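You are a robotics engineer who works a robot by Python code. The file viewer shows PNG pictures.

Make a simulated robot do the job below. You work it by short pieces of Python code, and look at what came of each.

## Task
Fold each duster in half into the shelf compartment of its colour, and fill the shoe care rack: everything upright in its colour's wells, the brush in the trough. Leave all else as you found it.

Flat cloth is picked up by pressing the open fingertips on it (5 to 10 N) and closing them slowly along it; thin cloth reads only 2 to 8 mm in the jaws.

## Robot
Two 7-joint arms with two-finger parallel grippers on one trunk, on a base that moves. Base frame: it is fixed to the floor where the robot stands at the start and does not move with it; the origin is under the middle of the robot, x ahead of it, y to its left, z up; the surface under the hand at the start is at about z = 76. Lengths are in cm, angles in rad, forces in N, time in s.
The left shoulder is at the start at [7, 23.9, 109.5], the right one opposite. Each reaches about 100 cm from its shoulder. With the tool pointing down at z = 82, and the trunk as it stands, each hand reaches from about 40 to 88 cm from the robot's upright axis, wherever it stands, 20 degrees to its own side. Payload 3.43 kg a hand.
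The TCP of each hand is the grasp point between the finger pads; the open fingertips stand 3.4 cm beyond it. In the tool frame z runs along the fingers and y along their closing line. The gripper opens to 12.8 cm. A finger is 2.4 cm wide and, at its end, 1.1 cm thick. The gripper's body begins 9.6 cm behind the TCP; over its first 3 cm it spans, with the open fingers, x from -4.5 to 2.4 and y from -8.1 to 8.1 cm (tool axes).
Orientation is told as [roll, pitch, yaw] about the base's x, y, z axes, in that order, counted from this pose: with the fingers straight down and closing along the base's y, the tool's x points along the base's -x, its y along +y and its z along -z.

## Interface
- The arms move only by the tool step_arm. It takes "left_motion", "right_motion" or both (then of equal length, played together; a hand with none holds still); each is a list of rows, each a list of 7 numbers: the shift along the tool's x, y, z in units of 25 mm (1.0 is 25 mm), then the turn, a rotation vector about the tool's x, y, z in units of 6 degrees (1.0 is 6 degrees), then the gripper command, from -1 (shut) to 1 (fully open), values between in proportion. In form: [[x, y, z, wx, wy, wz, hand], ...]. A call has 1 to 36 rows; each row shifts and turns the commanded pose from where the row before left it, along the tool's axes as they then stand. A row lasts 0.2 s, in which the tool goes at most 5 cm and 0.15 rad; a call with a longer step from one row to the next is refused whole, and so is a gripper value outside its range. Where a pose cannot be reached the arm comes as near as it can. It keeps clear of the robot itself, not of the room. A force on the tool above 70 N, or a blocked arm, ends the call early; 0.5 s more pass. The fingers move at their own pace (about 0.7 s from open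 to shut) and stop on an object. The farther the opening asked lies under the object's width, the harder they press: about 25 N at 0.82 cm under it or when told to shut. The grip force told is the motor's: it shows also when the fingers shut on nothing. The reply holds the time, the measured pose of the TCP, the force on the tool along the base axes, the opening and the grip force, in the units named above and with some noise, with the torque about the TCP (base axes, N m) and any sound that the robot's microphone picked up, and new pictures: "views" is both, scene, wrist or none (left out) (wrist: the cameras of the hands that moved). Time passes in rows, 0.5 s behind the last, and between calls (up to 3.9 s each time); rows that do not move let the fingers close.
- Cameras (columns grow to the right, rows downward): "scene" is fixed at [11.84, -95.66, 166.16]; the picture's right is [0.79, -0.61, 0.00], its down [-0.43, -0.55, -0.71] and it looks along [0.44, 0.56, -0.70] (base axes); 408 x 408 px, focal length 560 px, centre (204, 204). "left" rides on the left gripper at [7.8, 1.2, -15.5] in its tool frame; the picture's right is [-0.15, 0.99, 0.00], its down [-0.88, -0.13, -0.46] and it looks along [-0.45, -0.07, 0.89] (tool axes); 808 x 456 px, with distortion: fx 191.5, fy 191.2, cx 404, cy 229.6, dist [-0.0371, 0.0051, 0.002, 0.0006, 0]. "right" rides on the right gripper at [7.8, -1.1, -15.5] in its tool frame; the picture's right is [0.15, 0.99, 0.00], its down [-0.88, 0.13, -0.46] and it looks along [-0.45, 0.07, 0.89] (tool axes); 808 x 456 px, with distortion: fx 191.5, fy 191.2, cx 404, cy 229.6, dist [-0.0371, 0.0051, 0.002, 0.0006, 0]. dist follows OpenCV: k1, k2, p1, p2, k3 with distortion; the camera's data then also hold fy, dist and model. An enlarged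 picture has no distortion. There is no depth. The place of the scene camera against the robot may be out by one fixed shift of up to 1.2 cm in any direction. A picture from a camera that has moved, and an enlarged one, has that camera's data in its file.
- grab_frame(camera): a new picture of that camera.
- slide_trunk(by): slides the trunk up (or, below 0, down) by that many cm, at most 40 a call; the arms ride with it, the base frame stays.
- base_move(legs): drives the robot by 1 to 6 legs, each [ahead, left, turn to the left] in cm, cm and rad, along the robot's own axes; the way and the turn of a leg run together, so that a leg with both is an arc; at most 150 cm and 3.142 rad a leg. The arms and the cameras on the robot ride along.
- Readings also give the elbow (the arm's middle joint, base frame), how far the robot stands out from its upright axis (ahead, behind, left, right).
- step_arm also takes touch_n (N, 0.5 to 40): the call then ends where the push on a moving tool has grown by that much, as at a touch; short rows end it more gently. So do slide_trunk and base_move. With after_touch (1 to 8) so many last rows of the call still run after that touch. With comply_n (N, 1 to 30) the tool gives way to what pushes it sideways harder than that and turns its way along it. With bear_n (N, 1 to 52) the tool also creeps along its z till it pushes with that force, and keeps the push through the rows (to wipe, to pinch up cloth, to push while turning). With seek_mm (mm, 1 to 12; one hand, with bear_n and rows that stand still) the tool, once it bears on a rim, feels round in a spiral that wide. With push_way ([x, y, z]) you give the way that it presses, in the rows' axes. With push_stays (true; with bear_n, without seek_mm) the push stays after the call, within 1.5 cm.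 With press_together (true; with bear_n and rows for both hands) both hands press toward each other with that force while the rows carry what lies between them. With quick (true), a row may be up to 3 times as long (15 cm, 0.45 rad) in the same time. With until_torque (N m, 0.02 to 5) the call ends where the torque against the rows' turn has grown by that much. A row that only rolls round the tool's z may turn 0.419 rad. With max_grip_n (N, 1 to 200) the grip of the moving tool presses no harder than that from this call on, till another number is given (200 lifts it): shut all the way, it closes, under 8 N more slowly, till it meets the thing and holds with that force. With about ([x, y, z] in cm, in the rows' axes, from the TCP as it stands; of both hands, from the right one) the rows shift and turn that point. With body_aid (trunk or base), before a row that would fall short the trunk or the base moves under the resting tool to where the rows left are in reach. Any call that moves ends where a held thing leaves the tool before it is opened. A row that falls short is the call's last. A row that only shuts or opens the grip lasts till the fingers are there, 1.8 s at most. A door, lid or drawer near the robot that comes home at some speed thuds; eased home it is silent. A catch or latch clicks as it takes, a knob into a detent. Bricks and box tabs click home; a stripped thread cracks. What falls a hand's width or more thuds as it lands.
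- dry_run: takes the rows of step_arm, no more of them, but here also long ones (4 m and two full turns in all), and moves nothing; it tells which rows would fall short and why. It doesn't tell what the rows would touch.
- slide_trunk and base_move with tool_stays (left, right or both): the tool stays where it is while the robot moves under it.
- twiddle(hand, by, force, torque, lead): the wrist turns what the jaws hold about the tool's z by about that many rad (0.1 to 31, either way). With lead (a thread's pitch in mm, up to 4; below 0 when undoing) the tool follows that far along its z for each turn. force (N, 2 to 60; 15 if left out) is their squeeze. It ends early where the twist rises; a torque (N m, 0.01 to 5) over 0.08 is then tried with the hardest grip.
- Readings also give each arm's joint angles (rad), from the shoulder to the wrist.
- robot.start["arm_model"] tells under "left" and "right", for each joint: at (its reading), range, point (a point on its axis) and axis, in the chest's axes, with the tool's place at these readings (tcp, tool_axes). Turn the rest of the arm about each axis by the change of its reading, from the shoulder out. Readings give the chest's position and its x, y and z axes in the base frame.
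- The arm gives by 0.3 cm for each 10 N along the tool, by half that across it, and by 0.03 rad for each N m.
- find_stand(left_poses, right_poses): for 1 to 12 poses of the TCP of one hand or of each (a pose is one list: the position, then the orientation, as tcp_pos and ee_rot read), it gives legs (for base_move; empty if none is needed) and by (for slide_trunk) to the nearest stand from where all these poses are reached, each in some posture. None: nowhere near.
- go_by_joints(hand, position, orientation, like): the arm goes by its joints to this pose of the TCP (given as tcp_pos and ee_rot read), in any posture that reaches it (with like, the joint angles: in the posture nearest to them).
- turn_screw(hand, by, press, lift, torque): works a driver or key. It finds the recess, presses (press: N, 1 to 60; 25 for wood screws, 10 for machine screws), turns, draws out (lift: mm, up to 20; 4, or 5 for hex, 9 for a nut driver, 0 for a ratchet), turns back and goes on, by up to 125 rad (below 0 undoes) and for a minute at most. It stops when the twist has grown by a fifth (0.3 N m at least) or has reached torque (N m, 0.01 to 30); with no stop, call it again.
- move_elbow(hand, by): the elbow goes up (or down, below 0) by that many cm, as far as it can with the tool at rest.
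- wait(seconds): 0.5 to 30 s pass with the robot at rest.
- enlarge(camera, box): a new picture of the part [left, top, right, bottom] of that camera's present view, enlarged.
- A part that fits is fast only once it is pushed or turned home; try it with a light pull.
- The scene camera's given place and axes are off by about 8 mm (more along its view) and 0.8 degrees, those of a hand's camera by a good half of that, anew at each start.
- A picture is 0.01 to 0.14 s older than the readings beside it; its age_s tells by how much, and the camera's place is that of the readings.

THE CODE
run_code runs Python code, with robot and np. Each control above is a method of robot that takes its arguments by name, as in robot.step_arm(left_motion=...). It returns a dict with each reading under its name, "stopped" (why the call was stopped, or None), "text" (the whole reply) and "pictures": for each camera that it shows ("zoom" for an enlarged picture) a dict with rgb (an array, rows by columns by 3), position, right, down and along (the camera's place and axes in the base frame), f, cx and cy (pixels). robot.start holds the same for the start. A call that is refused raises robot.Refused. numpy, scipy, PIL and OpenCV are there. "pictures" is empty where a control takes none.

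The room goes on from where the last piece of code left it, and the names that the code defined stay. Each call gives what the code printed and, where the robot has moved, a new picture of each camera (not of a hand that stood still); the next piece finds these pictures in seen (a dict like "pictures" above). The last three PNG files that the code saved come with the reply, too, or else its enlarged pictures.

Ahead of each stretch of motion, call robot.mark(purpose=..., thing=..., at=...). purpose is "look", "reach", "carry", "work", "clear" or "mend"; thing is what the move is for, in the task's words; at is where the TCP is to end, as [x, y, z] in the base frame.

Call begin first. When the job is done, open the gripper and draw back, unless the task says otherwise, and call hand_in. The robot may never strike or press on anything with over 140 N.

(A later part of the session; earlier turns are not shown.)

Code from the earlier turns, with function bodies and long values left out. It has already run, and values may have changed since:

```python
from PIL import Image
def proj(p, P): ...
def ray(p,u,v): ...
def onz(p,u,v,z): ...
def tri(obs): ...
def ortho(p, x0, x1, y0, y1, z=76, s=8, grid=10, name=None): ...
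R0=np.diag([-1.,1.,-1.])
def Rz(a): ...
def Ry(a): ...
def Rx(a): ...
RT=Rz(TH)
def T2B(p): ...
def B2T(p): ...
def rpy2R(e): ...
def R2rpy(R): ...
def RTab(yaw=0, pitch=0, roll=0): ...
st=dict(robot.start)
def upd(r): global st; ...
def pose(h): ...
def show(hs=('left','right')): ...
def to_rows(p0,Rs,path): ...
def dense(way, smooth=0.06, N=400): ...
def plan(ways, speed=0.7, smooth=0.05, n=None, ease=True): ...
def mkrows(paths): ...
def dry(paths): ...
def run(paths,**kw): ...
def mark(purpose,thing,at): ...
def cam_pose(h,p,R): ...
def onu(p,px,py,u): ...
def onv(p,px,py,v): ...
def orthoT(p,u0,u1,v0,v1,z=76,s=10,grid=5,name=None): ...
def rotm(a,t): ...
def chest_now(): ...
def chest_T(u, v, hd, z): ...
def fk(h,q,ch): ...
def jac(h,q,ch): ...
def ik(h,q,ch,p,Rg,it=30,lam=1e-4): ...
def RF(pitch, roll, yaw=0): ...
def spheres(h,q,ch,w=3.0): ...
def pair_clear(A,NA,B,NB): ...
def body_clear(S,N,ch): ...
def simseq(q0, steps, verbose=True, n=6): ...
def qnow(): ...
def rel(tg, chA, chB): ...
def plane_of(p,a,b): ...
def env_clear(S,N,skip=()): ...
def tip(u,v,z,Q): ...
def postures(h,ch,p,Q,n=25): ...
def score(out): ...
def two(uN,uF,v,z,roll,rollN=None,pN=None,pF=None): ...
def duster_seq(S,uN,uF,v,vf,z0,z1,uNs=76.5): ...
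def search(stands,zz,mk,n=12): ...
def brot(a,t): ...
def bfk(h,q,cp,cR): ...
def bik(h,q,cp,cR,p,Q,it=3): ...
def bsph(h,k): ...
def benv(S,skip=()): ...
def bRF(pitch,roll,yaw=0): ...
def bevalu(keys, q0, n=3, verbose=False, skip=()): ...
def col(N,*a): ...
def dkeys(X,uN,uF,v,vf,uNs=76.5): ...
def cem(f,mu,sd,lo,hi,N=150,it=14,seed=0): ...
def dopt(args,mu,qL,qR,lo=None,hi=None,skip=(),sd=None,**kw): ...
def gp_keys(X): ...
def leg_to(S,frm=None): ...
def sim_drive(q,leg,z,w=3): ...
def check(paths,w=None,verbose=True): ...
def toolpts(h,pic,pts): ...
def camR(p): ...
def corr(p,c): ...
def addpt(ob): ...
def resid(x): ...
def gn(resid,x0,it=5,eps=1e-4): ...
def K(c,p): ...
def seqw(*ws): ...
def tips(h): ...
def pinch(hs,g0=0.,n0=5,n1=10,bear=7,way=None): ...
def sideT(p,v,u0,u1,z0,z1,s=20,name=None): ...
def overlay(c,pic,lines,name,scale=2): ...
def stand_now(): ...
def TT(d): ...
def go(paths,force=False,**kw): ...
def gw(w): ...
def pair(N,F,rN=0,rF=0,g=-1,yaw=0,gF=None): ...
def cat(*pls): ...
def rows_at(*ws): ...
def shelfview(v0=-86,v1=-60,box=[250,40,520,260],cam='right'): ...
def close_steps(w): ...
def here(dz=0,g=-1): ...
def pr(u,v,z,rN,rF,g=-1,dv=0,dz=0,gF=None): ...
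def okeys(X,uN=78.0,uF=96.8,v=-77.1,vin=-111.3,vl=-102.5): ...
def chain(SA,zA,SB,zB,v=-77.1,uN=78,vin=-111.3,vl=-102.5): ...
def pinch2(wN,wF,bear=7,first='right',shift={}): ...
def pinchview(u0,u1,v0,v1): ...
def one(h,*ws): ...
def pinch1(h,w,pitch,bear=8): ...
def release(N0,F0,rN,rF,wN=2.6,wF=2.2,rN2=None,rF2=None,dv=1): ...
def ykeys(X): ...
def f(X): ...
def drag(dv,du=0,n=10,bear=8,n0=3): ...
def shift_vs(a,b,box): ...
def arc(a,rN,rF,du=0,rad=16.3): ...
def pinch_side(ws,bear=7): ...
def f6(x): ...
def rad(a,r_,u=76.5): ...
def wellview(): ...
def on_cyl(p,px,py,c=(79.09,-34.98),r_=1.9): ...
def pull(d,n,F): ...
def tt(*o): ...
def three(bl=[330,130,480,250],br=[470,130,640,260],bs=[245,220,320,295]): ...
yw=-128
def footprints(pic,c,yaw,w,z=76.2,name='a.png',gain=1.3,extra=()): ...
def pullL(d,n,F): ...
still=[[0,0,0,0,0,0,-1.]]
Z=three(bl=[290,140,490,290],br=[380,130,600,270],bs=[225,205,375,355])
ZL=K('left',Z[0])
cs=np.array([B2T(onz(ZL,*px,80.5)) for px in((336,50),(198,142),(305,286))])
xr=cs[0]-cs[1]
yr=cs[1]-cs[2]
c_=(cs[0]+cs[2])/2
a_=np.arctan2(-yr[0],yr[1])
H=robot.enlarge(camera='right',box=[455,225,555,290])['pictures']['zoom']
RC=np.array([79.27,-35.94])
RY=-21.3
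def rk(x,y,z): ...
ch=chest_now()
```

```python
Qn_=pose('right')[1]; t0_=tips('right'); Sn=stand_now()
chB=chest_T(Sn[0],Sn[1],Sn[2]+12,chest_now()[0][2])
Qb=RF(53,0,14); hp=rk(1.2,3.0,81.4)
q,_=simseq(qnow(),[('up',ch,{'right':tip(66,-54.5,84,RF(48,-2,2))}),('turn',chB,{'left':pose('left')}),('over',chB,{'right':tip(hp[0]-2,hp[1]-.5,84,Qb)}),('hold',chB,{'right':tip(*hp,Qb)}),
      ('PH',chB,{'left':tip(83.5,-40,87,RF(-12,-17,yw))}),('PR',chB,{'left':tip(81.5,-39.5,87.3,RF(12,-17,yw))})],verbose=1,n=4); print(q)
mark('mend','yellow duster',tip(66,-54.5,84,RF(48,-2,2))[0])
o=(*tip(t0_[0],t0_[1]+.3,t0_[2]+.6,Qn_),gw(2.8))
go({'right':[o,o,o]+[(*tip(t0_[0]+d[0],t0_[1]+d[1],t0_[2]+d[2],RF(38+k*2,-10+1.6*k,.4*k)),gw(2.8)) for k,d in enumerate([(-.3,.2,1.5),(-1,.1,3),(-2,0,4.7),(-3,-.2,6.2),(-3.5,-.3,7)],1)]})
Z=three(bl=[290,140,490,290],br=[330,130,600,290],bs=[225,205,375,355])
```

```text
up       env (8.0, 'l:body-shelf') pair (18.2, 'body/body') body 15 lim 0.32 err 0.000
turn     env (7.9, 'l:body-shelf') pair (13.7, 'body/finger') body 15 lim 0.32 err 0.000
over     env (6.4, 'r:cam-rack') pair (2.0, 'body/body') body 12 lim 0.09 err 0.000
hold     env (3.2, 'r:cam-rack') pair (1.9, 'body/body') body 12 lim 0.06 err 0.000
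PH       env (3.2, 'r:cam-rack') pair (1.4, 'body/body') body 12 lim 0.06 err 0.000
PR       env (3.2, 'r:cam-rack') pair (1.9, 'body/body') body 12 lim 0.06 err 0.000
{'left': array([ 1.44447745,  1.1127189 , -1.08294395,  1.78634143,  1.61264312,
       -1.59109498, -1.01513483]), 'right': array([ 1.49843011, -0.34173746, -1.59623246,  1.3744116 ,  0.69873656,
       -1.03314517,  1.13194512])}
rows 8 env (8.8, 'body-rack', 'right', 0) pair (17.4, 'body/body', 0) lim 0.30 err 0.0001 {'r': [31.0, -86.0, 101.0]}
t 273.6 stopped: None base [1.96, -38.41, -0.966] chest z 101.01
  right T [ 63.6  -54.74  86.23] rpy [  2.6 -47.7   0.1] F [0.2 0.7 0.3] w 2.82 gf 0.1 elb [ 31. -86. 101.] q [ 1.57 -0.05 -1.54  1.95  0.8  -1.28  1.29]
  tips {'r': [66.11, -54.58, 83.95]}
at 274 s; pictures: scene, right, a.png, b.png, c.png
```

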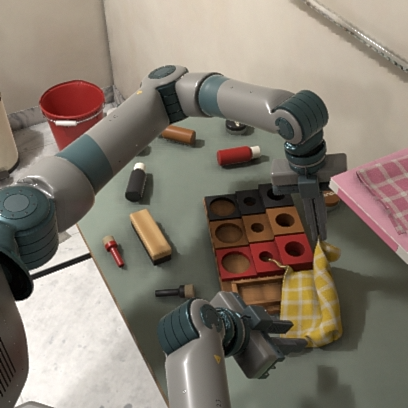

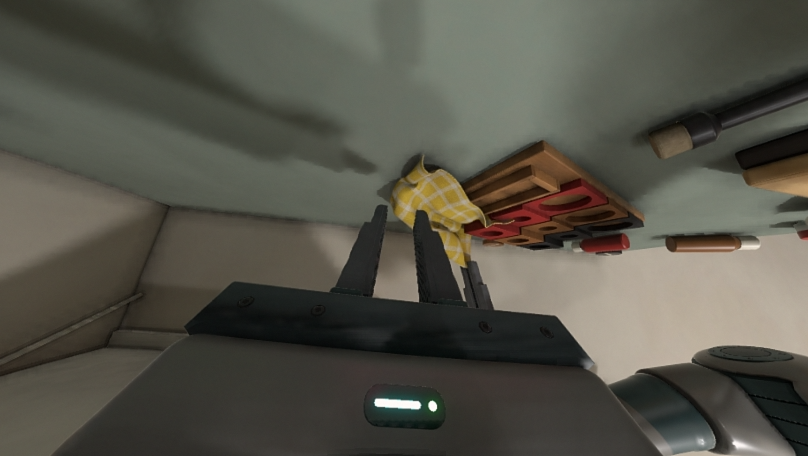

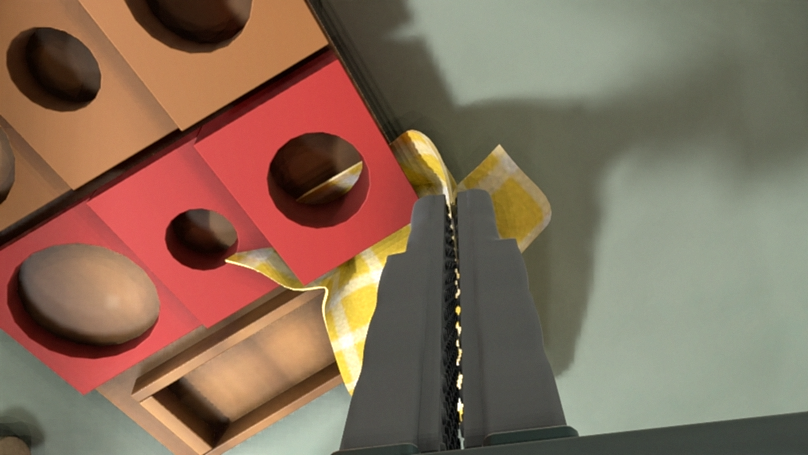

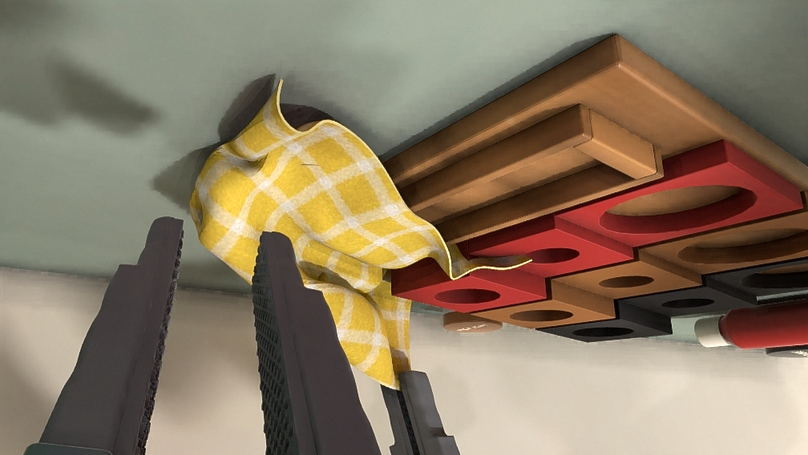

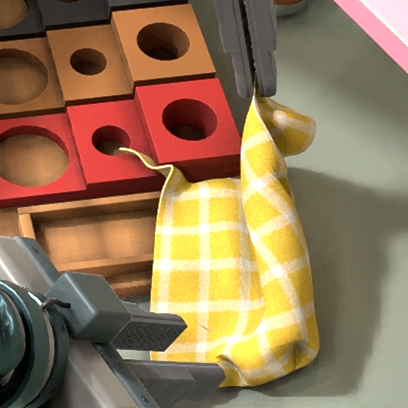

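```python
mark('mend','shoe care rack',tip(*hp,Qb)[0])
r=upd(robot.base_move(legs=[[0,0,0.25]],tool_stays='left')); show(); print(tips('left').round(2),tips('right').round(2),stand_now())
ch=chest_now()
for pit,ya,rr_,x_ in((53,14,0,1.2),(57,14,0,0.3),(57,8,0,0.3),(55,14,12,0.3),(57,20,0,0.3)):
    Qb=RF(pit,rr_,ya); hp=rk(x_,3.0,81.4); print(pit,ya,rr_,x_)
    q,_=simseq(qnow(),[('over',ch,{'right':tip(hp[0]-2,hp[1]-.5,83.5,Qb)}),('hold',ch,{'right':tip(*hp,Qb)}),
      ('PH',ch,{'left':tip(84,-40,86.8,RF(-11,-14,yw))}),('PR',ch,{'left':tip(82.5,-39.8,87.3,RF(12,-12,yw))})],verbose=1,n=4)
```

```text
t 276.4 stopped: None base [2.5, -38.25, -0.723] chest z 101.01
  left T [ 81.3  -38.82  89.15] rpy [  15.2   -2.8 -128.8] F [-0.3  0.1 -0.3] w 0.26 gf 24.4 elb [ 67.  -4. 100.] q [ 1.48  1.01 -1.13  1.83  1.48 -1.7  -0.91]
  right T [ 66.13 -40.68  86.25] rpy [  2.6 -47.8  14.4] F [-0.5  0.1 -0.1] w 2.82 gf 0.0 elb [ 42. -79. 101.] q [ 1.57 -0.05 -1.54  1.95  0.8  -1.28  1.3 ]
[ 81.89 -39.51  85.87] [ 68.53 -39.91  83.97] (np.float64(9.104062178290606), np.float64(-37.23477610854964), np.float64(-31.424848587958518))
53 14 0 1.2
over     env (6.0, 'r:cam-rack') pair (2.3, 'body/body') body 13 lim 0.15 err 0.000
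hold     env (3.2, 'r:cam-rack') pair (2.2, 'body/body') body 13 lim 0.11 err 0.000
PH       env (2.9, 'l:wrist-shelf') pair (2.0, 'body/body') body 13 lim 0.11 err 0.000
PR       env (3.2, 'r:cam-rack') pair (2.8, 'body/body') body 13 lim 0.11 err 0.000
57 14 0 0.3
over     env (5.6, 'r:cam-rack') pair (3.7, 'body/body') body 13 lim 0.16 err 0.000
hold     env (2.7, 'r:cam-rack') pair (3.5, 'body/body') body 13 lim 0.13 err 0.000
PH       env (2.7, 'r:cam-rack') pair (3.4, 'body/body') body 13 lim 0.13 err 0.000
PR       env (2.7, 'r:cam-rack') pair (4.2, 'body/body') body 13 lim 0.13 err 0.000
57 8 0 0.3
over     env (6.0, 'r:cam-rack') pair (3.4, 'body/body') body 13 lim 0.11 err 0.000
hold     env (3.1, 'r:cam-rack') pair (3.2, 'body/body') body 12 lim 0.08 err 0.000
PH       env (2.9, 'l:wrist-shelf') pair (3.3, 'body/body') body 12 lim 0.08 err 0.000
PR       env (3.1, 'r:cam-rack') pair (4.3, 'body/body') body 12 lim 0.08 err 0.000
55 14 12 0.3
over     env (6.2, 'r:body-rack') pair (3.0, 'body/body') body 12 lim 0.09 err 0.000
hold     env (3.4, 'r:cam-rack') pair (2.8, 'body/body') body 12 lim 0.06 err 0.000
PH       env (2.9, 'l:wrist-shelf') pair (3.1, 'body/body') body 12 lim 0.06 err 0.000
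PR       env (3.4, 'r:cam-rack') pair (4.4, 'body/body') body 12 lim 0.06 err 0.000
57 20 0 0.3
over     env (5.1, 'r:cam-rack') pair (3.7, 'finger/finger') body 14 lim 0.20 err 0.000
hold     env (2.2, 'r:cam-rack') pair (3.8, 'finger/finger') body 13 lim 0.17 err 0.000
PH       env (2.2, 'r:cam-rack') pair (3.4, 'body/body') body 13 lim 0.15 err 0.000
PR       env (2.2, 'r:cam-rack') pair (4.2, 'body/body') body 13 lim 0.17 err 0.000
at 276 s; pictures: scene, right
```

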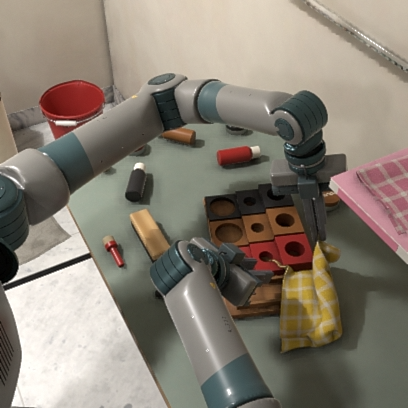

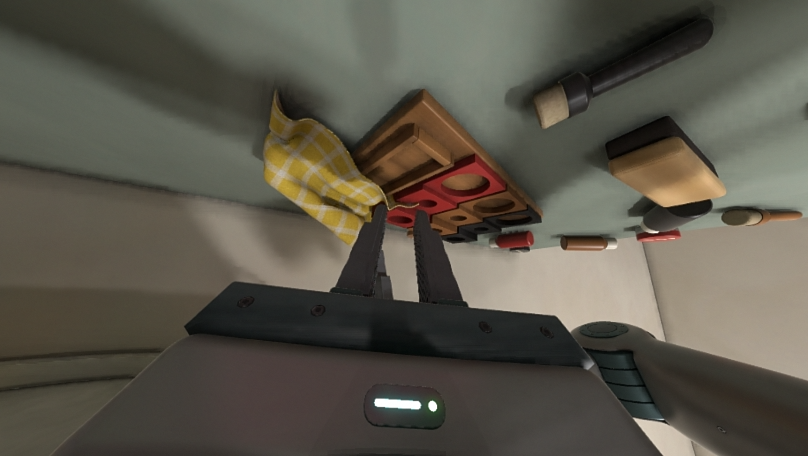

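```python
Qb=RF(56,0,14); hp=rk(0.9,3.0,81.4); QH=RF(-11,-14,yw)
W=[{'right':(*tip(74,-36.5,84,RF(52,0,14)),gw(1)),'left':(*tip(82.6,-39.6,85.9,RF(-3,-14,yw)),-1)},
   {'right':(*tip(hp[0]-1,hp[1]-.3,83.3,Qb),-1),'left':(*tip(83.6,-39.8,85.8,RF(-9,-14,yw)),-1)},
   {'right':(*tip(hp[0],hp[1],82,Qb),-1),'left':(*tip(84,-39.8,85.8,QH),-1)}]
go(plan(seqw(*W),speed=.45))
go(plan(one('right',(*tip(hp[0],hp[1],81.0,Qb),-1)),n=5,ease=False),touch_n=4)
Z=three(bl=[290,140,490,290],br=[330,130,500,270],bs=[225,205,375,355])
```

```text
rows 9 env (3.0, 'cam-rack', 'right', 8) pair (1.6, 'body/body', 7) lim 0.13 err 0.0002 {'r': [45.0, -69.0, 98.0], 'l': [69.0, -8.0, 101.0]}
t 278.8 stopped: None base [2.5, -38.26, -0.723] chest z 100.54
  right T [ 78.34 -34.03  83.97] rpy [ -0.1 -55.9  14. ] F [ 0.1  0.4 -0.1] w 0.0 gf 19.0 elb [ 45. -70.  98.] q [ 1.51 -0.28 -1.59  1.49  0.61 -1.09  1.23]
  left T [ 82.88 -39.89  89.13] rpy [  14.2   10.5 -125.2] F [-0.5 -0.6 -2.5] w 0.26 gf 25.2 elb [ 69.  -8. 103.] q [ 1.61  0.92 -1.32  1.82  1.35 -1.8  -0.83]
  tips {'r': [81.07, -33.36, 82.06], 'l': [83.91, -39.88, 85.89]}
rows 5 env (2.2, 'cam-rack', 'right', 4) pair (1.9, 'body/body', 0) lim 0.12 err 0.0000 {'r': [45.0, -69.0, 97.0]}
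t 280.6 stopped: stopped in row 5 (right hand): the force on the tool changed by as much as was asked; the commanded pose now lies on the row's line, as far along as the tool got base [2.5, -38.26, -0.723] chest z 100.56
  right T [ 78.5  -34.21  83.42] rpy [  0.  -56.1  13.8] F [0.3 0.2 1.7] w 0.0 gf 19.7 elb [ 45. -70.  98.] q [ 1.5  -0.28 -1.6   1.49  0.6  -1.09  1.23]
  tips {'r': [81.24, -33.53, 81.52]}
at 281 s; pictures: scene, right, left, a.png, b.png, c.png
```

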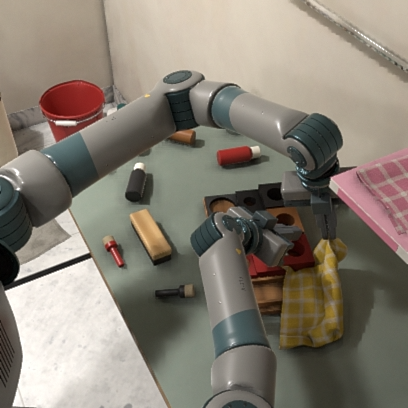

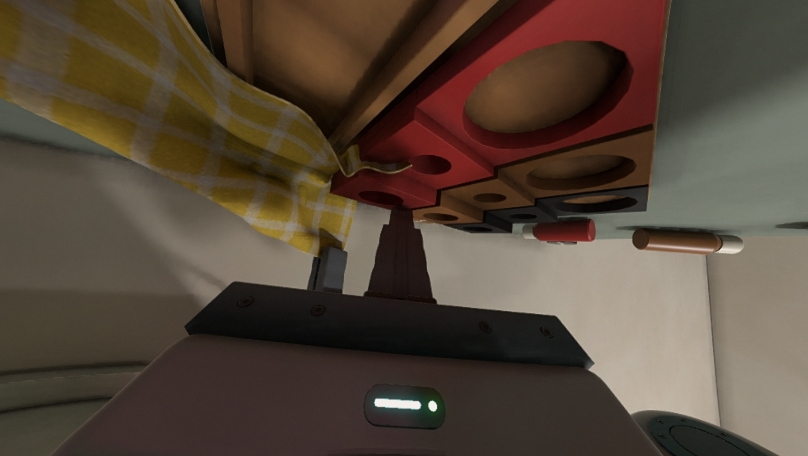

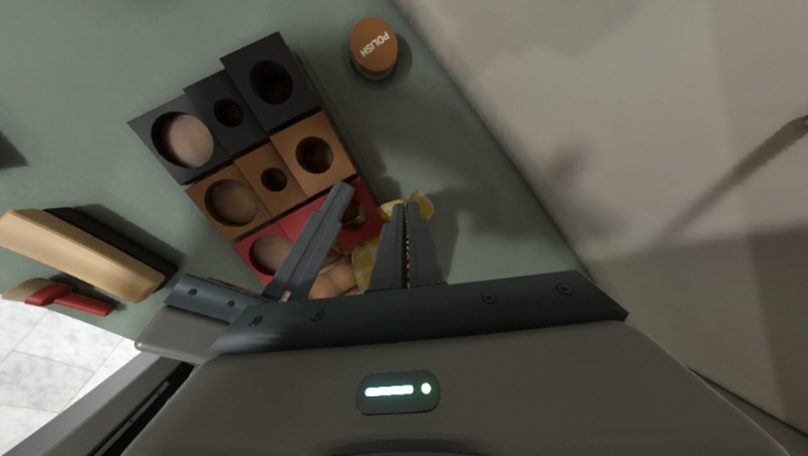

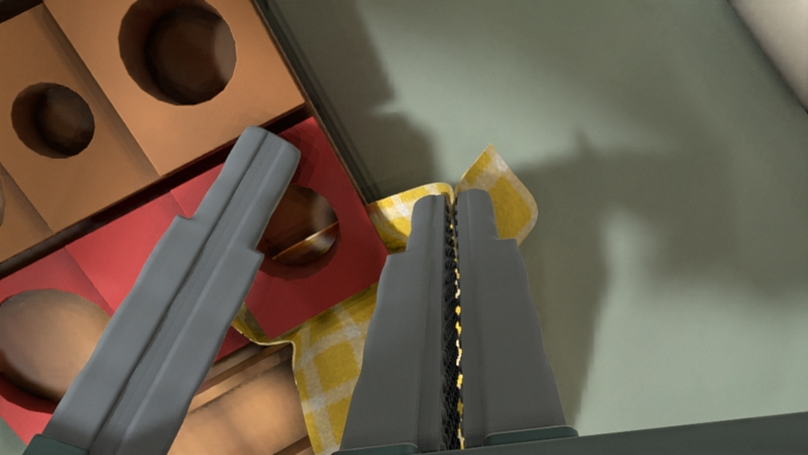

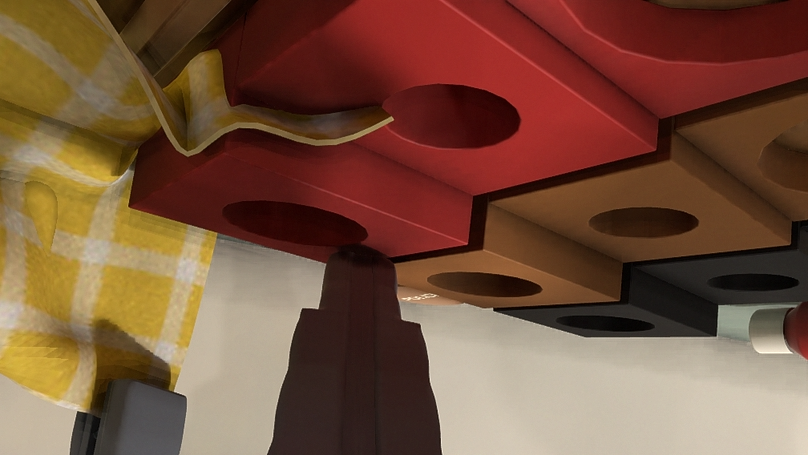

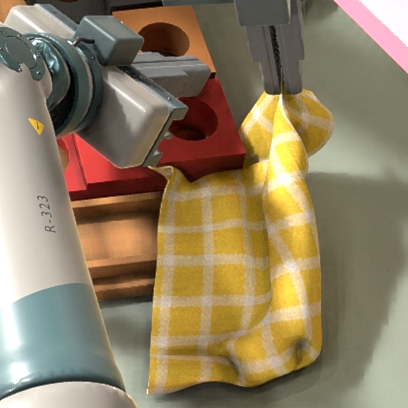

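```python
way=(pose('right')[1].T@np.array([0,0,-1.])).tolist()
r=upd(robot.step_arm(right_motion=[[0,0,0,0,0,0,-1.]]*8,bear_n=45,push_way=way,push_stays=True)); show(('right',)); print(tips('right').round(2))
mark('mend','yellow duster',tip(84,-40,90,QH)[0])
pullL([0,-.1,1],9,24)
Z=three(bl=[320,160,460,260],br=[310,130,450,270],bs=[225,205,375,355])
```

```text
t 282.3 stopped: None base [2.5, -38.26, -0.723] chest z 100.47
  right T [ 78.21 -33.98  83.27] rpy [ -0.1 -59.2  14.2] F [-1.4 -0.2 45.3] w 0.0 gf 20.0 elb [ 45. -70.  96.] q [ 1.46 -0.28 -1.61  1.5   0.51 -1.07  1.26]
[ 81.04 -33.27  81.53]
t 284.6 stopped: None base [2.5, -38.25, -0.723] chest z 100.51
  left T [ 82.53 -40.18  91.67] rpy [  13.6   10.2 -125.3] F [ -4.   -0.5 -12.5] w 0.26 gf 25.7 elb [ 69.  -9. 104.] q [ 1.65  0.9  -1.3   1.78  1.38 -1.84 -0.84]
  right T [ 78.24 -33.96  83.27] rpy [  0.1 -59.1  14.1] F [ 0.6  0.9 42.3] w 0.0 gf 19.4 elb [ 45. -70.  96.] q [ 1.47 -0.28 -1.6   1.51  0.51 -1.08  1.26]
[ 83.52 -40.16  88.42] [ 81.06 -33.24  81.53] [-3.55, 1.04, -10.15]
at 285 s; pictures: scene, right, left, a.png, b.png, c.png
```

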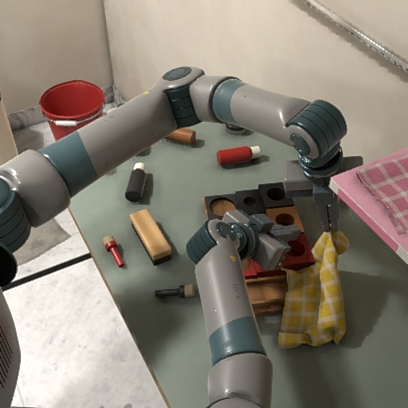

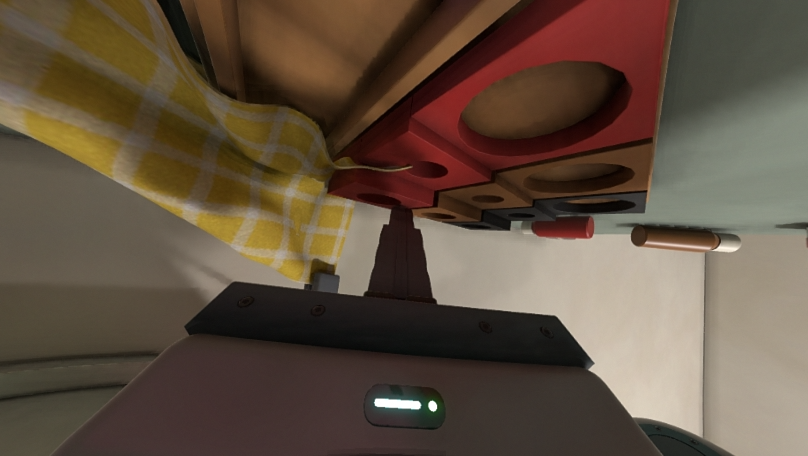

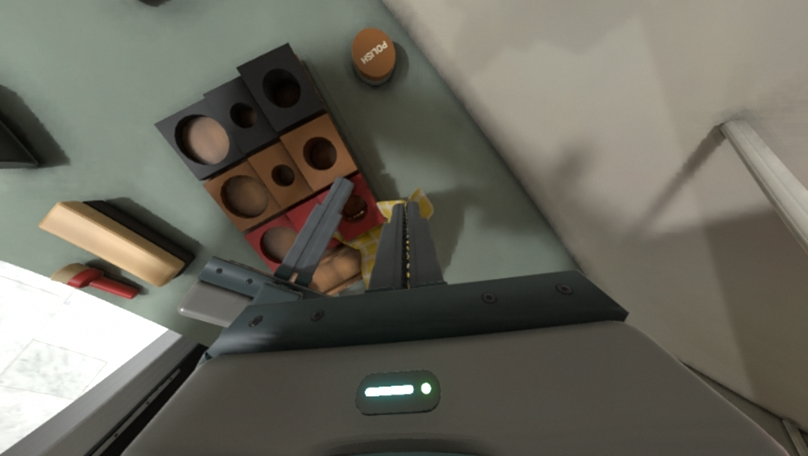

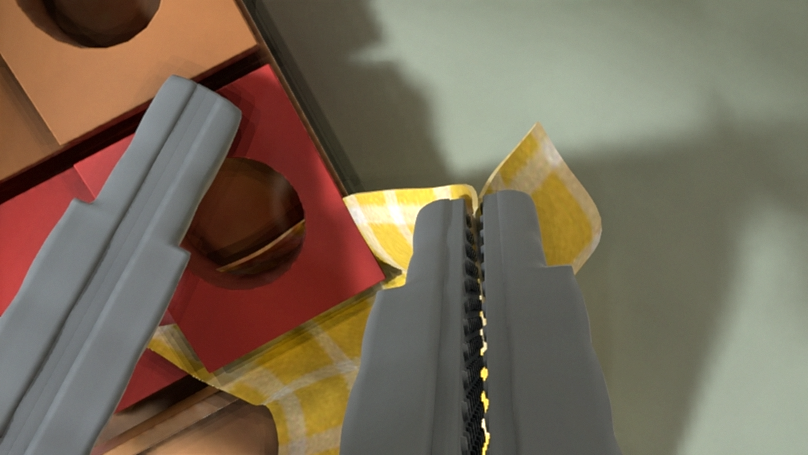

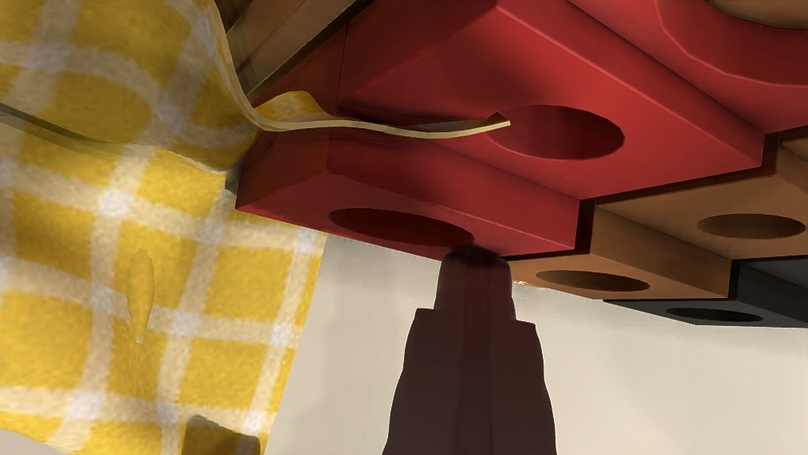

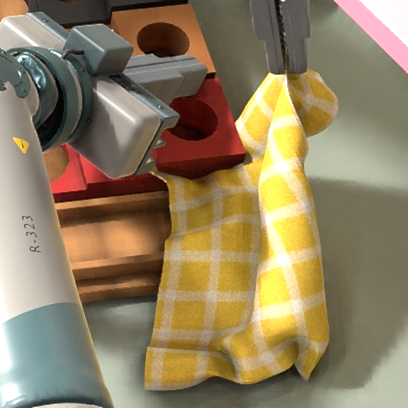

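```python
ZL=K('left',Z[0])
cs=np.array([B2T(onz(ZL,*px,80.5)) for px in((271,64),(384,277),(209,371))]); print(cs.round(2))
yr=cs[0]-cs[1]; a_=np.arctan2(-yr[0],yr[1]); c_=(cs[0]+cs[2])/2; print('yaw',np.degrees(a_),c_)
for z in(77.5,78,78.5,79,79.5,80): print(z,[ (Rz(-a_)@(B2T(onz(ZL,*px,z))-c_))[:2].round(2) for px in((304,219),(218,268),(343,197))])
H=robot.enlarge(camera='left',box=[335,170,425,240])['pictures']['zoom']
Image.fromarray(np.clip(H['rgb']*2,0,255).astype(np.uint8)).resize((1616,912),Image.LANCZOS).save('a.png')
H=robot.enlarge(camera='scene',box=[280,220,350,290])['pictures']['zoom']
Image.fromarray(np.clip(H['rgb']*1.3,0,255).astype(np.uint8)).resize((1000,1000),Image.LANCZOS).save('b.png')
print(st['text'])
```

```text
[[ 83.42 -33.63  80.5 ]
 [ 80.84 -40.44  80.5 ]
 [ 74.93 -38.28  80.5 ]]
yaw -20.727516166533725 [ 79.17598602 -35.95552391  80.5       ]
77.5 [array([ 1.65, -1.19]), array([-1.73, -1.33]), array([ 3.19, -1.13])]
78 [array([ 1.67, -1.12]), array([-1.65, -1.26]), array([ 3.19, -1.07])]
78.5 [array([ 1.7 , -1.06]), array([-1.57, -1.2 ]), array([ 3.19, -1.  ])]
79 [array([ 1.72, -0.99]), array([-1.49, -1.13]), array([ 3.19, -0.94])]
79.5 [array([ 1.75, -0.93]), array([-1.41, -1.06]), array([ 3.19, -0.87])]
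80 [array([ 1.77, -0.86]), array([-1.32, -0.99]), array([ 3.19, -0.81])]
t: 284.6
left_tcp_pos: [74.3, -53.9, 91.67]
left_ee_rot: [0.238, 0.178, -2.361]
left_contact_force: [-4.0, 0.2, -12.5]
left_mean force: [-3.55, 1.04, -10.15]
left_ft_torque: [-0.05, 0.36, 0.1]
left_grip_width: 0.26
left_gripper_force: 25.7
left_joint angles: [1.648, 0.895, -1.3, 1.778, 1.384, -1.838, -0.843]
left_elbow: [66.01, -20.84, 103.64]
right_tcp_pos: [71.15, -47.03, 83.27]
right_ee_rot: [0.001, -1.032, 0.072]
right_contact_force: [0.7, 0.8, 42.3]
right_mean force: [0.01, -0.2, 43.99]
right_still pressing with: 45
right_ft_torque: [0.12, -1.0, -0.01]
right_grip_width: 0.0
right_gripper_force: 19.4
right_joint angles: [1.466, -0.276, -1.604, 1.506, 0.513, -1.077, 1.258]
right_elbow: [31.95, -76.7, 96.32]
left joints allow a turn about the tool's z of: [2.094, -3.84]
trunk travel left (down, up): [-48.6, 45.4]
robot x, y, heading: [2.5, -38.25, -0.723]
stands out: [68.3, 29.9, 63.5, 31.3]
chest position: [2.47, -38.53, 100.51]
chest axes: [[0.7522, -0.6589, -0.0012], [0.6589, 0.7522, -0.0003], [0.0011, -0.0006, 1.0]]
at 285 s; pictures: a.png, b.png
```

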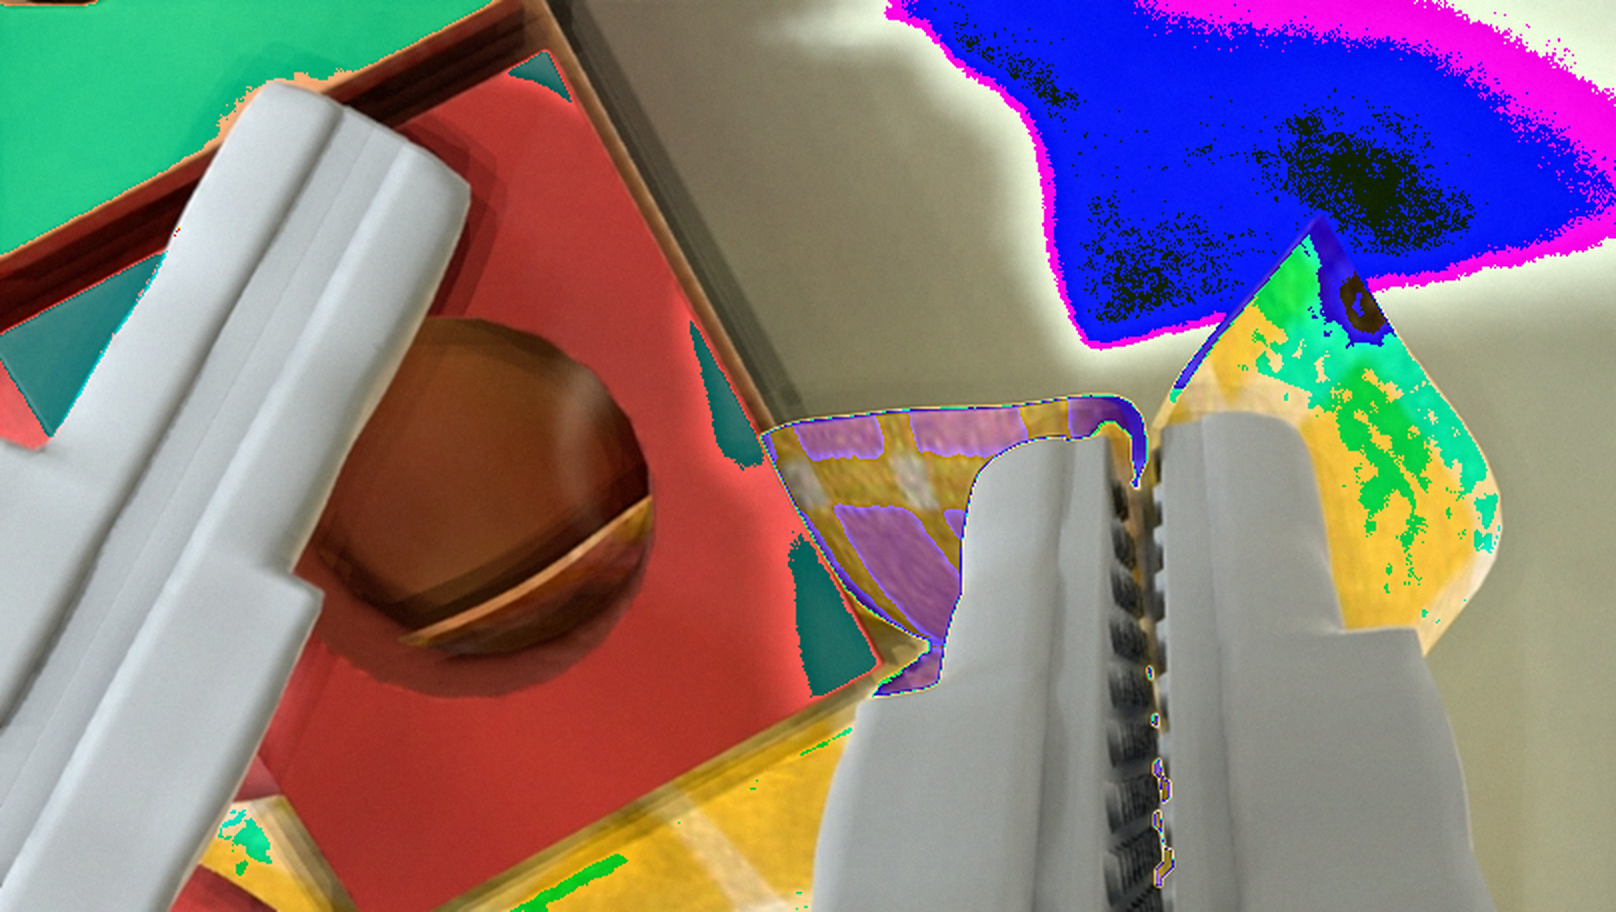

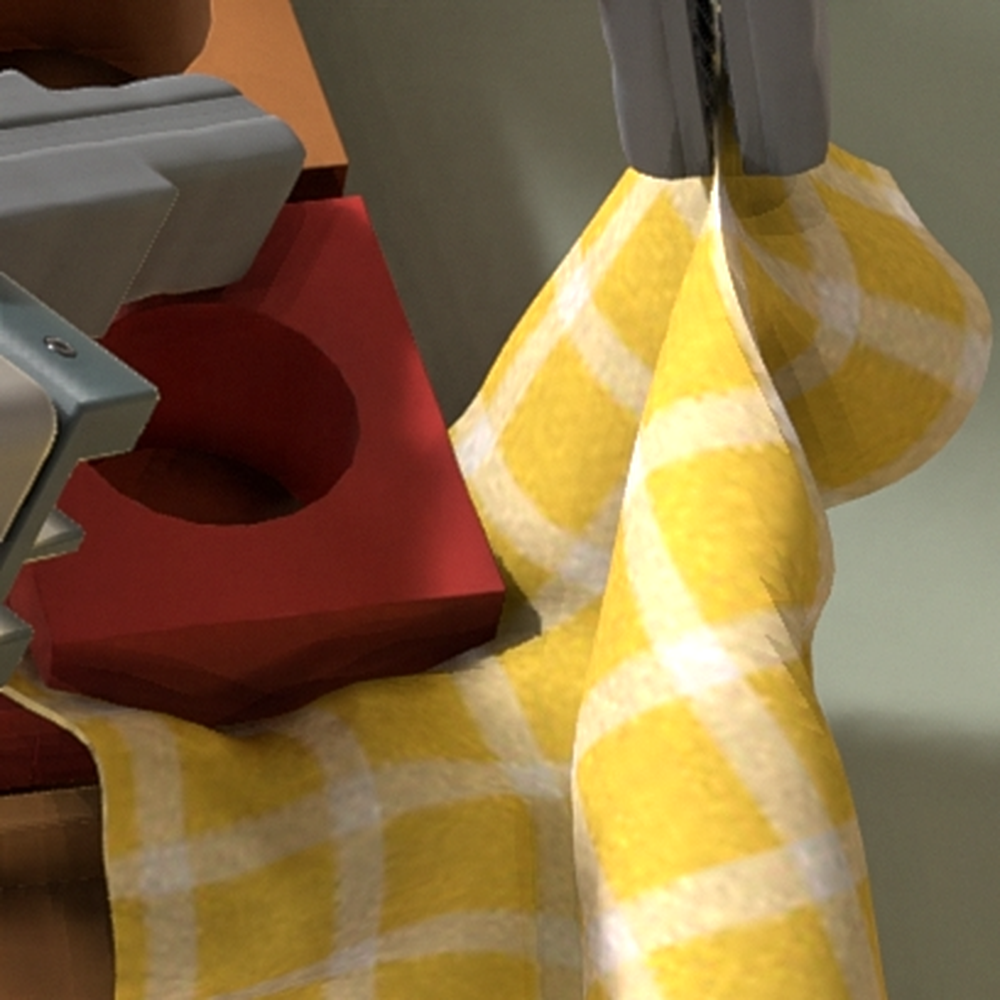

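```python
Ql=pose('left')[1]; t0_=tips('left'); check(plan(one('left',(*tip(t0_[0]-.8,t0_[1],t0_[2]+8,Ql),-1))))
pullL([-.05,.03,1],8,24)
Z=three(bl=[320,160,460,260],br=[310,130,450,270],bs=[265,205,365,305])
```

```text
rows 5 env (1.7, 'body-shelf', 'left', 2) pair (5.7, 'body/body', 0) lim 0.05 err 0.0001 {'l': [69.0, -10.0, 108.0]}
t 286.7 stopped: None base [2.5, -38.25, -0.723] chest z 100.52
  left T [ 82.36 -39.91  95.18] rpy [  13.2   10.3 -125.4] F [ -5.9   2.3 -13.4] w 0.26 gf 25.4 elb [ 68.  -9. 105.] q [ 1.7   0.88 -1.28  1.74  1.42 -1.9  -0.86]
  right T [ 78.24 -33.96  83.27] rpy [  0.1 -59.1  14.1] F [ 0.8 -0.1 42.2] w 0.0 gf 19.0 elb [ 45. -70.  96.] q [ 1.47 -0.28 -1.6   1.51  0.51 -1.08  1.26]
[ 83.34 -39.88  91.92] [ 81.06 -33.24  81.53] [-6.64, 2.43, -15.67]
at 287 s; pictures: scene, left, a.png, b.png, c.png
```

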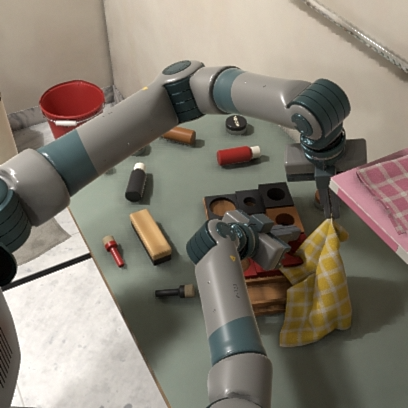

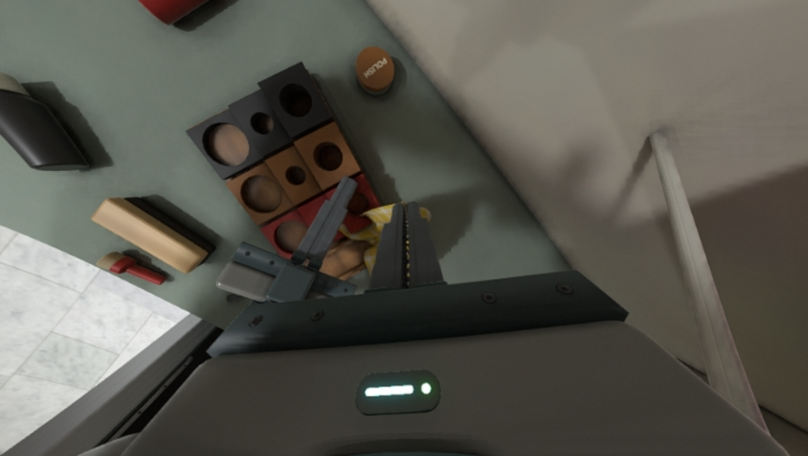

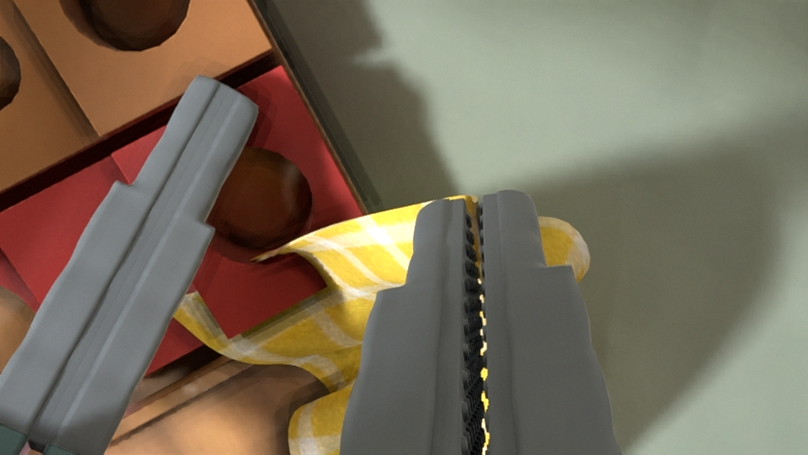

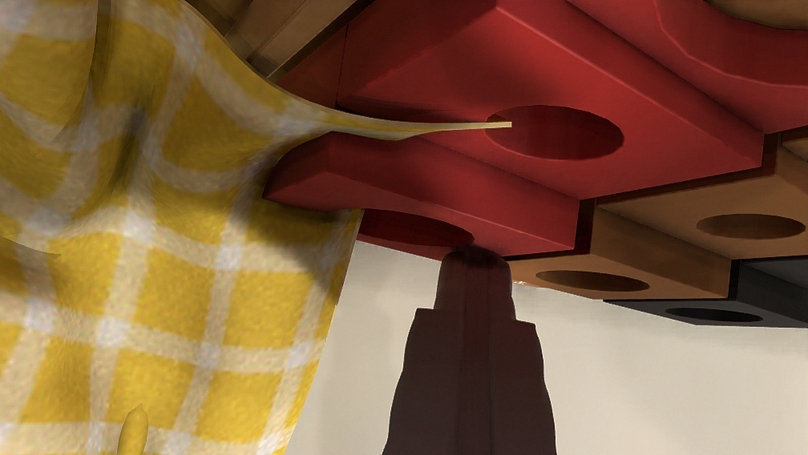

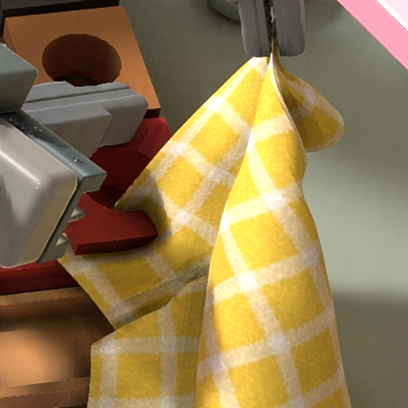

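```python
Ql=pose('left')[1]; t0_=tips('left'); Q2=RF(-9,-21,yw)
check(plan(one('left',(*tip(t0_[0]-1.5,t0_[1]+.4,t0_[2]+4,Q2),-1),(*tip(t0_[0]-3,t0_[1]+.8,t0_[2]+8,Q2),-1))))
rows=mkrows(plan(one('left',(*tip(t0_[0]-.8,t0_[1],t0_[2],Q2),-1)),n=8,ease=False))['left_motion']
d=np.array([-.3,.1,1]); wayL=(Ql.T@T2B(d/np.linalg.norm(d))).tolist()
r=upd(robot.step_arm(left_motion=rows+still*2,bear_n=24,push_way=wayL)); show(); print(tips('left').round(2),tips('right').round(2),st.get('left_mean force'))
Z=three(bl=[320,160,460,260],br=[290,110,470,270],bs=[255,195,375,345])
```

```text
rows 5 env (2.3, 'body-shelf', 'left', 0) pair (8.6, 'body/body', 0) lim 0.08 err 0.0001 {'l': [67.0, -7.0, 108.0]}
t 289.5 stopped: None base [2.51, -38.26, -0.723] chest z 100.66
  left T [ 79.51 -38.79 100.04] rpy [  22.2    8.8 -124.5] F [ 0.1 -0.7  0.1] w 0.25 gf 25.2 elb [ 68.  -6. 106.] q [ 1.74  0.95 -1.2   1.9   1.43 -1.88 -0.78]
  right T [ 78.2  -33.97  83.26] rpy [ -0.1 -59.3  14.2] F [ 0.4 -0.  44.5] w 0.0 gf 19.4 elb [ 45. -70.  96.] q [ 1.46 -0.28 -1.61  1.5   0.51 -1.07  1.26]
[ 80.85 -39.12  96.93] [ 81.03 -33.26  81.52] [-0.91, 0.46, -1.64]
at 291 s; pictures: scene, left, a.png, b.png, c.png
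```

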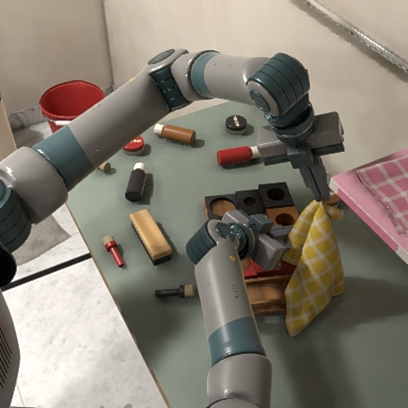

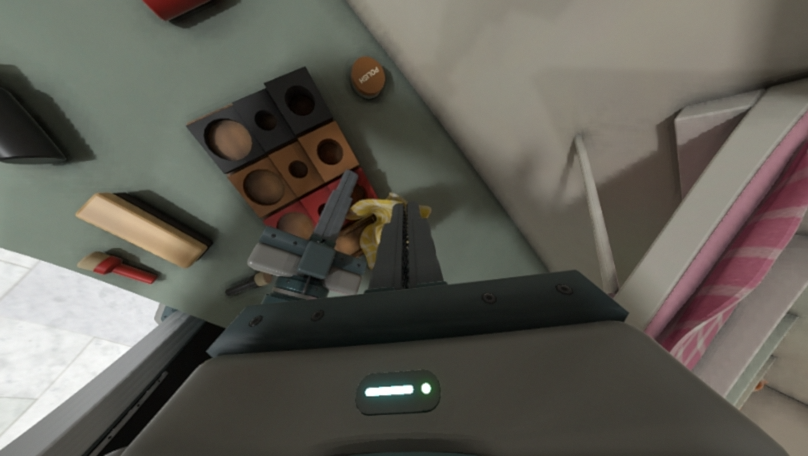

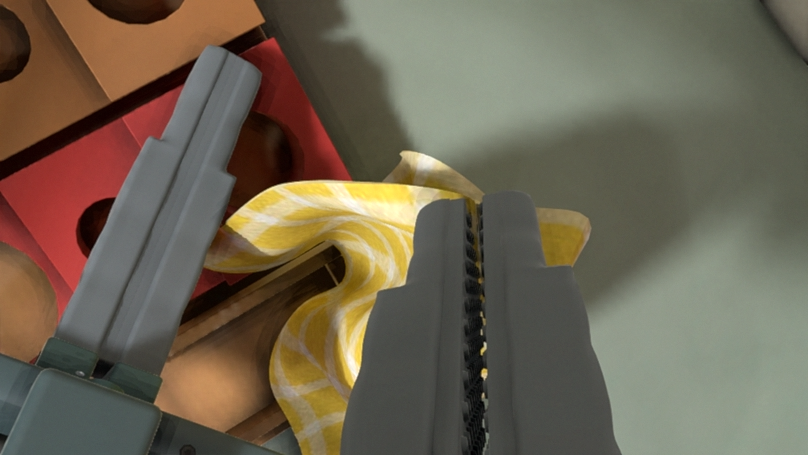

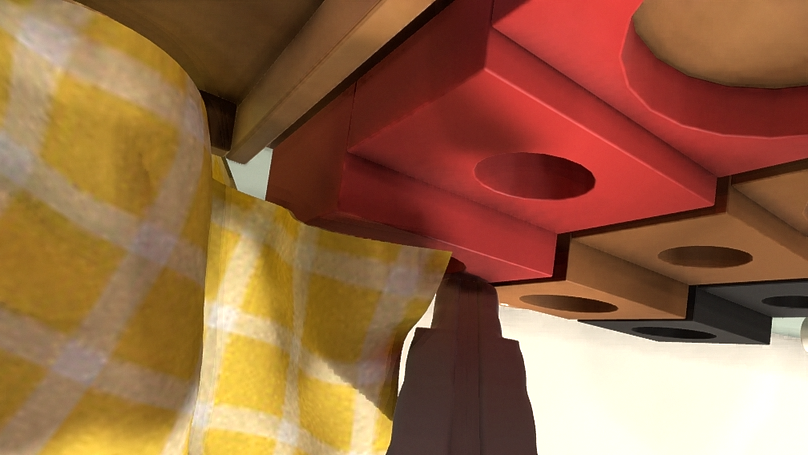

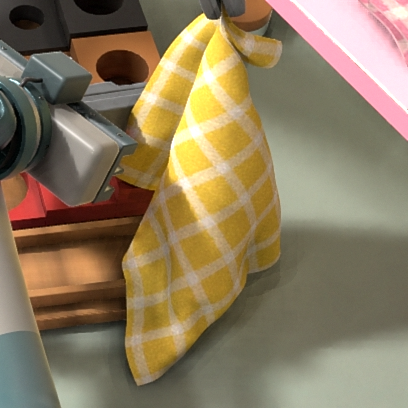

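```python
ch=chest_now(); ch1=(ch[0]+[0,0,13],ch[1])
q,_=simseq(qnow(),[('s',ch,None),('trunk',ch1,None),
  ('mid',ch1,{'left':tip(76,-38,110,RF(0,-12,-80)),'right':tip(66,-40,94,RF(70,0,12))}),
  ('pre',ch1,{'left':tip(71,-39,110,RF(12,10,-10)),'right':tip(57,-43,94,RF(85,0,8))}),
  ('grasp',ch1,{'right':tip(70,-41,96,RF(88,0,8))}),
  ('raise',ch1,{'right':tip(62,-55,112,RF(45,-10,30)),'left':tip(66,-42,108,RF(12,20,-20))}),
  ],verbose=2,n=6)
```

```text
s        env (2.3, 'r:cam-rack') pair (8.4, 'finger/body') body 13 lim 0.12 err 0.000
      l [ 1.74  0.95 -1.2   1.9   1.43 -1.88 -0.78] elb [ 67.  -6. 107.]
      r [ 1.46 -0.28 -1.61  1.5   0.51 -1.07  1.26] elb [ 44. -69.  96.]
trunk    env (3.9, 'r:cam-rack') pair (8.4, 'finger/body') body 13 lim 0.12 err 0.000
      l [ 1.74  0.95 -1.2   1.9   1.43 -1.88 -0.78] elb [ 67.  -6. 120.]
      r [ 1.46 -0.28 -1.61  1.5   0.51 -1.07  1.26] elb [ 44. -69. 109.]
mid      env (8.0, 'l:wrist-upper') pair (10.0, 'finger/body') body 13 lim 0.00 err 0.000
      l [ 1.83  0.88 -1.3   1.83  1.65 -2.01  0.09] elb [ 68.  -8. 122.]
      r [ 1.35 -0.03 -1.72  2.14  0.09 -1.43  1.52] elb [ 40. -79. 104.]
pre      env (8.5, 'l:wrist-upper') pair (19.6, 'upper/body') body 5 lim 0.02 err 0.000
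      l [ 1.83  1.01 -1.25  2.02  1.76 -1.79  1.44] elb [ 66.  -3. 121.]
      r [ 1.21  0.01 -1.94  2.36 -0.42 -1.73  1.58] elb [ 38. -80.  98.]
grasp    env (8.9, 'r:cam-table') pair (18.3, 'finger/finger') body 7 lim 0.20 err 0.000
      l [ 1.83  1.01 -1.25  2.02  1.76 -1.79  1.44] elb [ 66.  -3. 121.]
      r [ 1.3  -0.05 -1.83  2.01 -0.33 -1.42  1.67] elb [ 40. -78. 101.]
raise    env (12.4, 'l:body-shelf') pair (10.2, 'finger/finger') body 16 lim 0.25 err 0.000
      l [ 1.74  1.08 -1.18  2.15  1.82 -1.58  1.37] elb [ 65.  -1. 119.]
      r [ 2.08  0.44 -1.73  1.97  1.76 -0.69  0.61] elb [ 25. -93. 133.]
at 291 s; pictures: none, as the robot has not moved
```

```python
def RL(pitch,roll,yaw): return RT@Rx(np.radians(-roll))@Ry(np.radians(-pitch))@Rz(np.radians(yaw))@R0
q,_=simseq(qnow(),[('s',ch,None),('trunk',ch1,None),
  ('mid',ch1,{'left':tip(78,-38,110,RL(14,20,-70)),'right':tip(68,-40,94,RF(70,0,16))}),
  ('pre',ch1,{'left':tip(75,-39,110,RL(8,20,0)),'right':tip(61.5,-45,94,RF(85,0,18))}),
  ('grasp',ch1,{'right':tip(74,-41,96,RF(88,0,18))}),
  ],verbose=2,n=6)
```

```text
s        env (2.3, 'r:cam-rack') pair (8.4, 'finger/body') body 13 lim 0.12 err 0.000
      l [ 1.74  0.95 -1.2   1.9   1.43 -1.88 -0.78] elb [ 67.  -6. 107.]
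      r [ 1.46 -0.28 -1.61  1.5   0.51 -1.07  1.26] elb [ 44. -69.  96.]
trunk    env (3.9, 'r:cam-rack') pair (8.4, 'finger/body') body 13 lim 0.12 err 0.000
      l [ 1.74  0.95 -1.2   1.9   1.43 -1.88 -0.78] elb [ 67.  -6. 120.]
      r [ 1.46 -0.28 -1.61  1.5   0.51 -1.07  1.26] elb [ 44. -69. 109.]
mid      env (7.8, 'r:body-shelf') pair (9.9, 'finger/body') body 13 lim 0.13 err 0.000
      l [ 1.65  1.08 -1.07  1.92  1.62 -1.72  0.21] elb [ 65.  -1. 117.]
      r [ 1.35  0.01 -1.69  2.08  0.11 -1.28  1.46] elb [ 39. -81. 104.]
pre      env (8.6, 'r:cam-table') pair (21.5, 'finger/finger') body 13 lim 0.23 err 0.000
      l [ 1.68  1.06 -1.09  1.91  1.73 -1.73  1.47] elb [ 66.  -1. 118.]
      r [ 1.2   0.22 -1.81  2.28 -0.39 -1.25  1.53] elb [ 33. -87.  98.]
grasp    env (8.6, 'r:cam-table') pair (18.3, 'finger/finger') body 15 lim 0.28 err 0.000
      l [ 1.68  1.06 -1.09  1.91  1.73 -1.73  1.47] elb [ 66.  -1. 118.]
      r [ 1.25  0.05 -1.72  1.9  -0.35 -1.02  1.61] elb [ 38. -81. 100.]
at 291 s; pictures: none, as the robot has not moved
```

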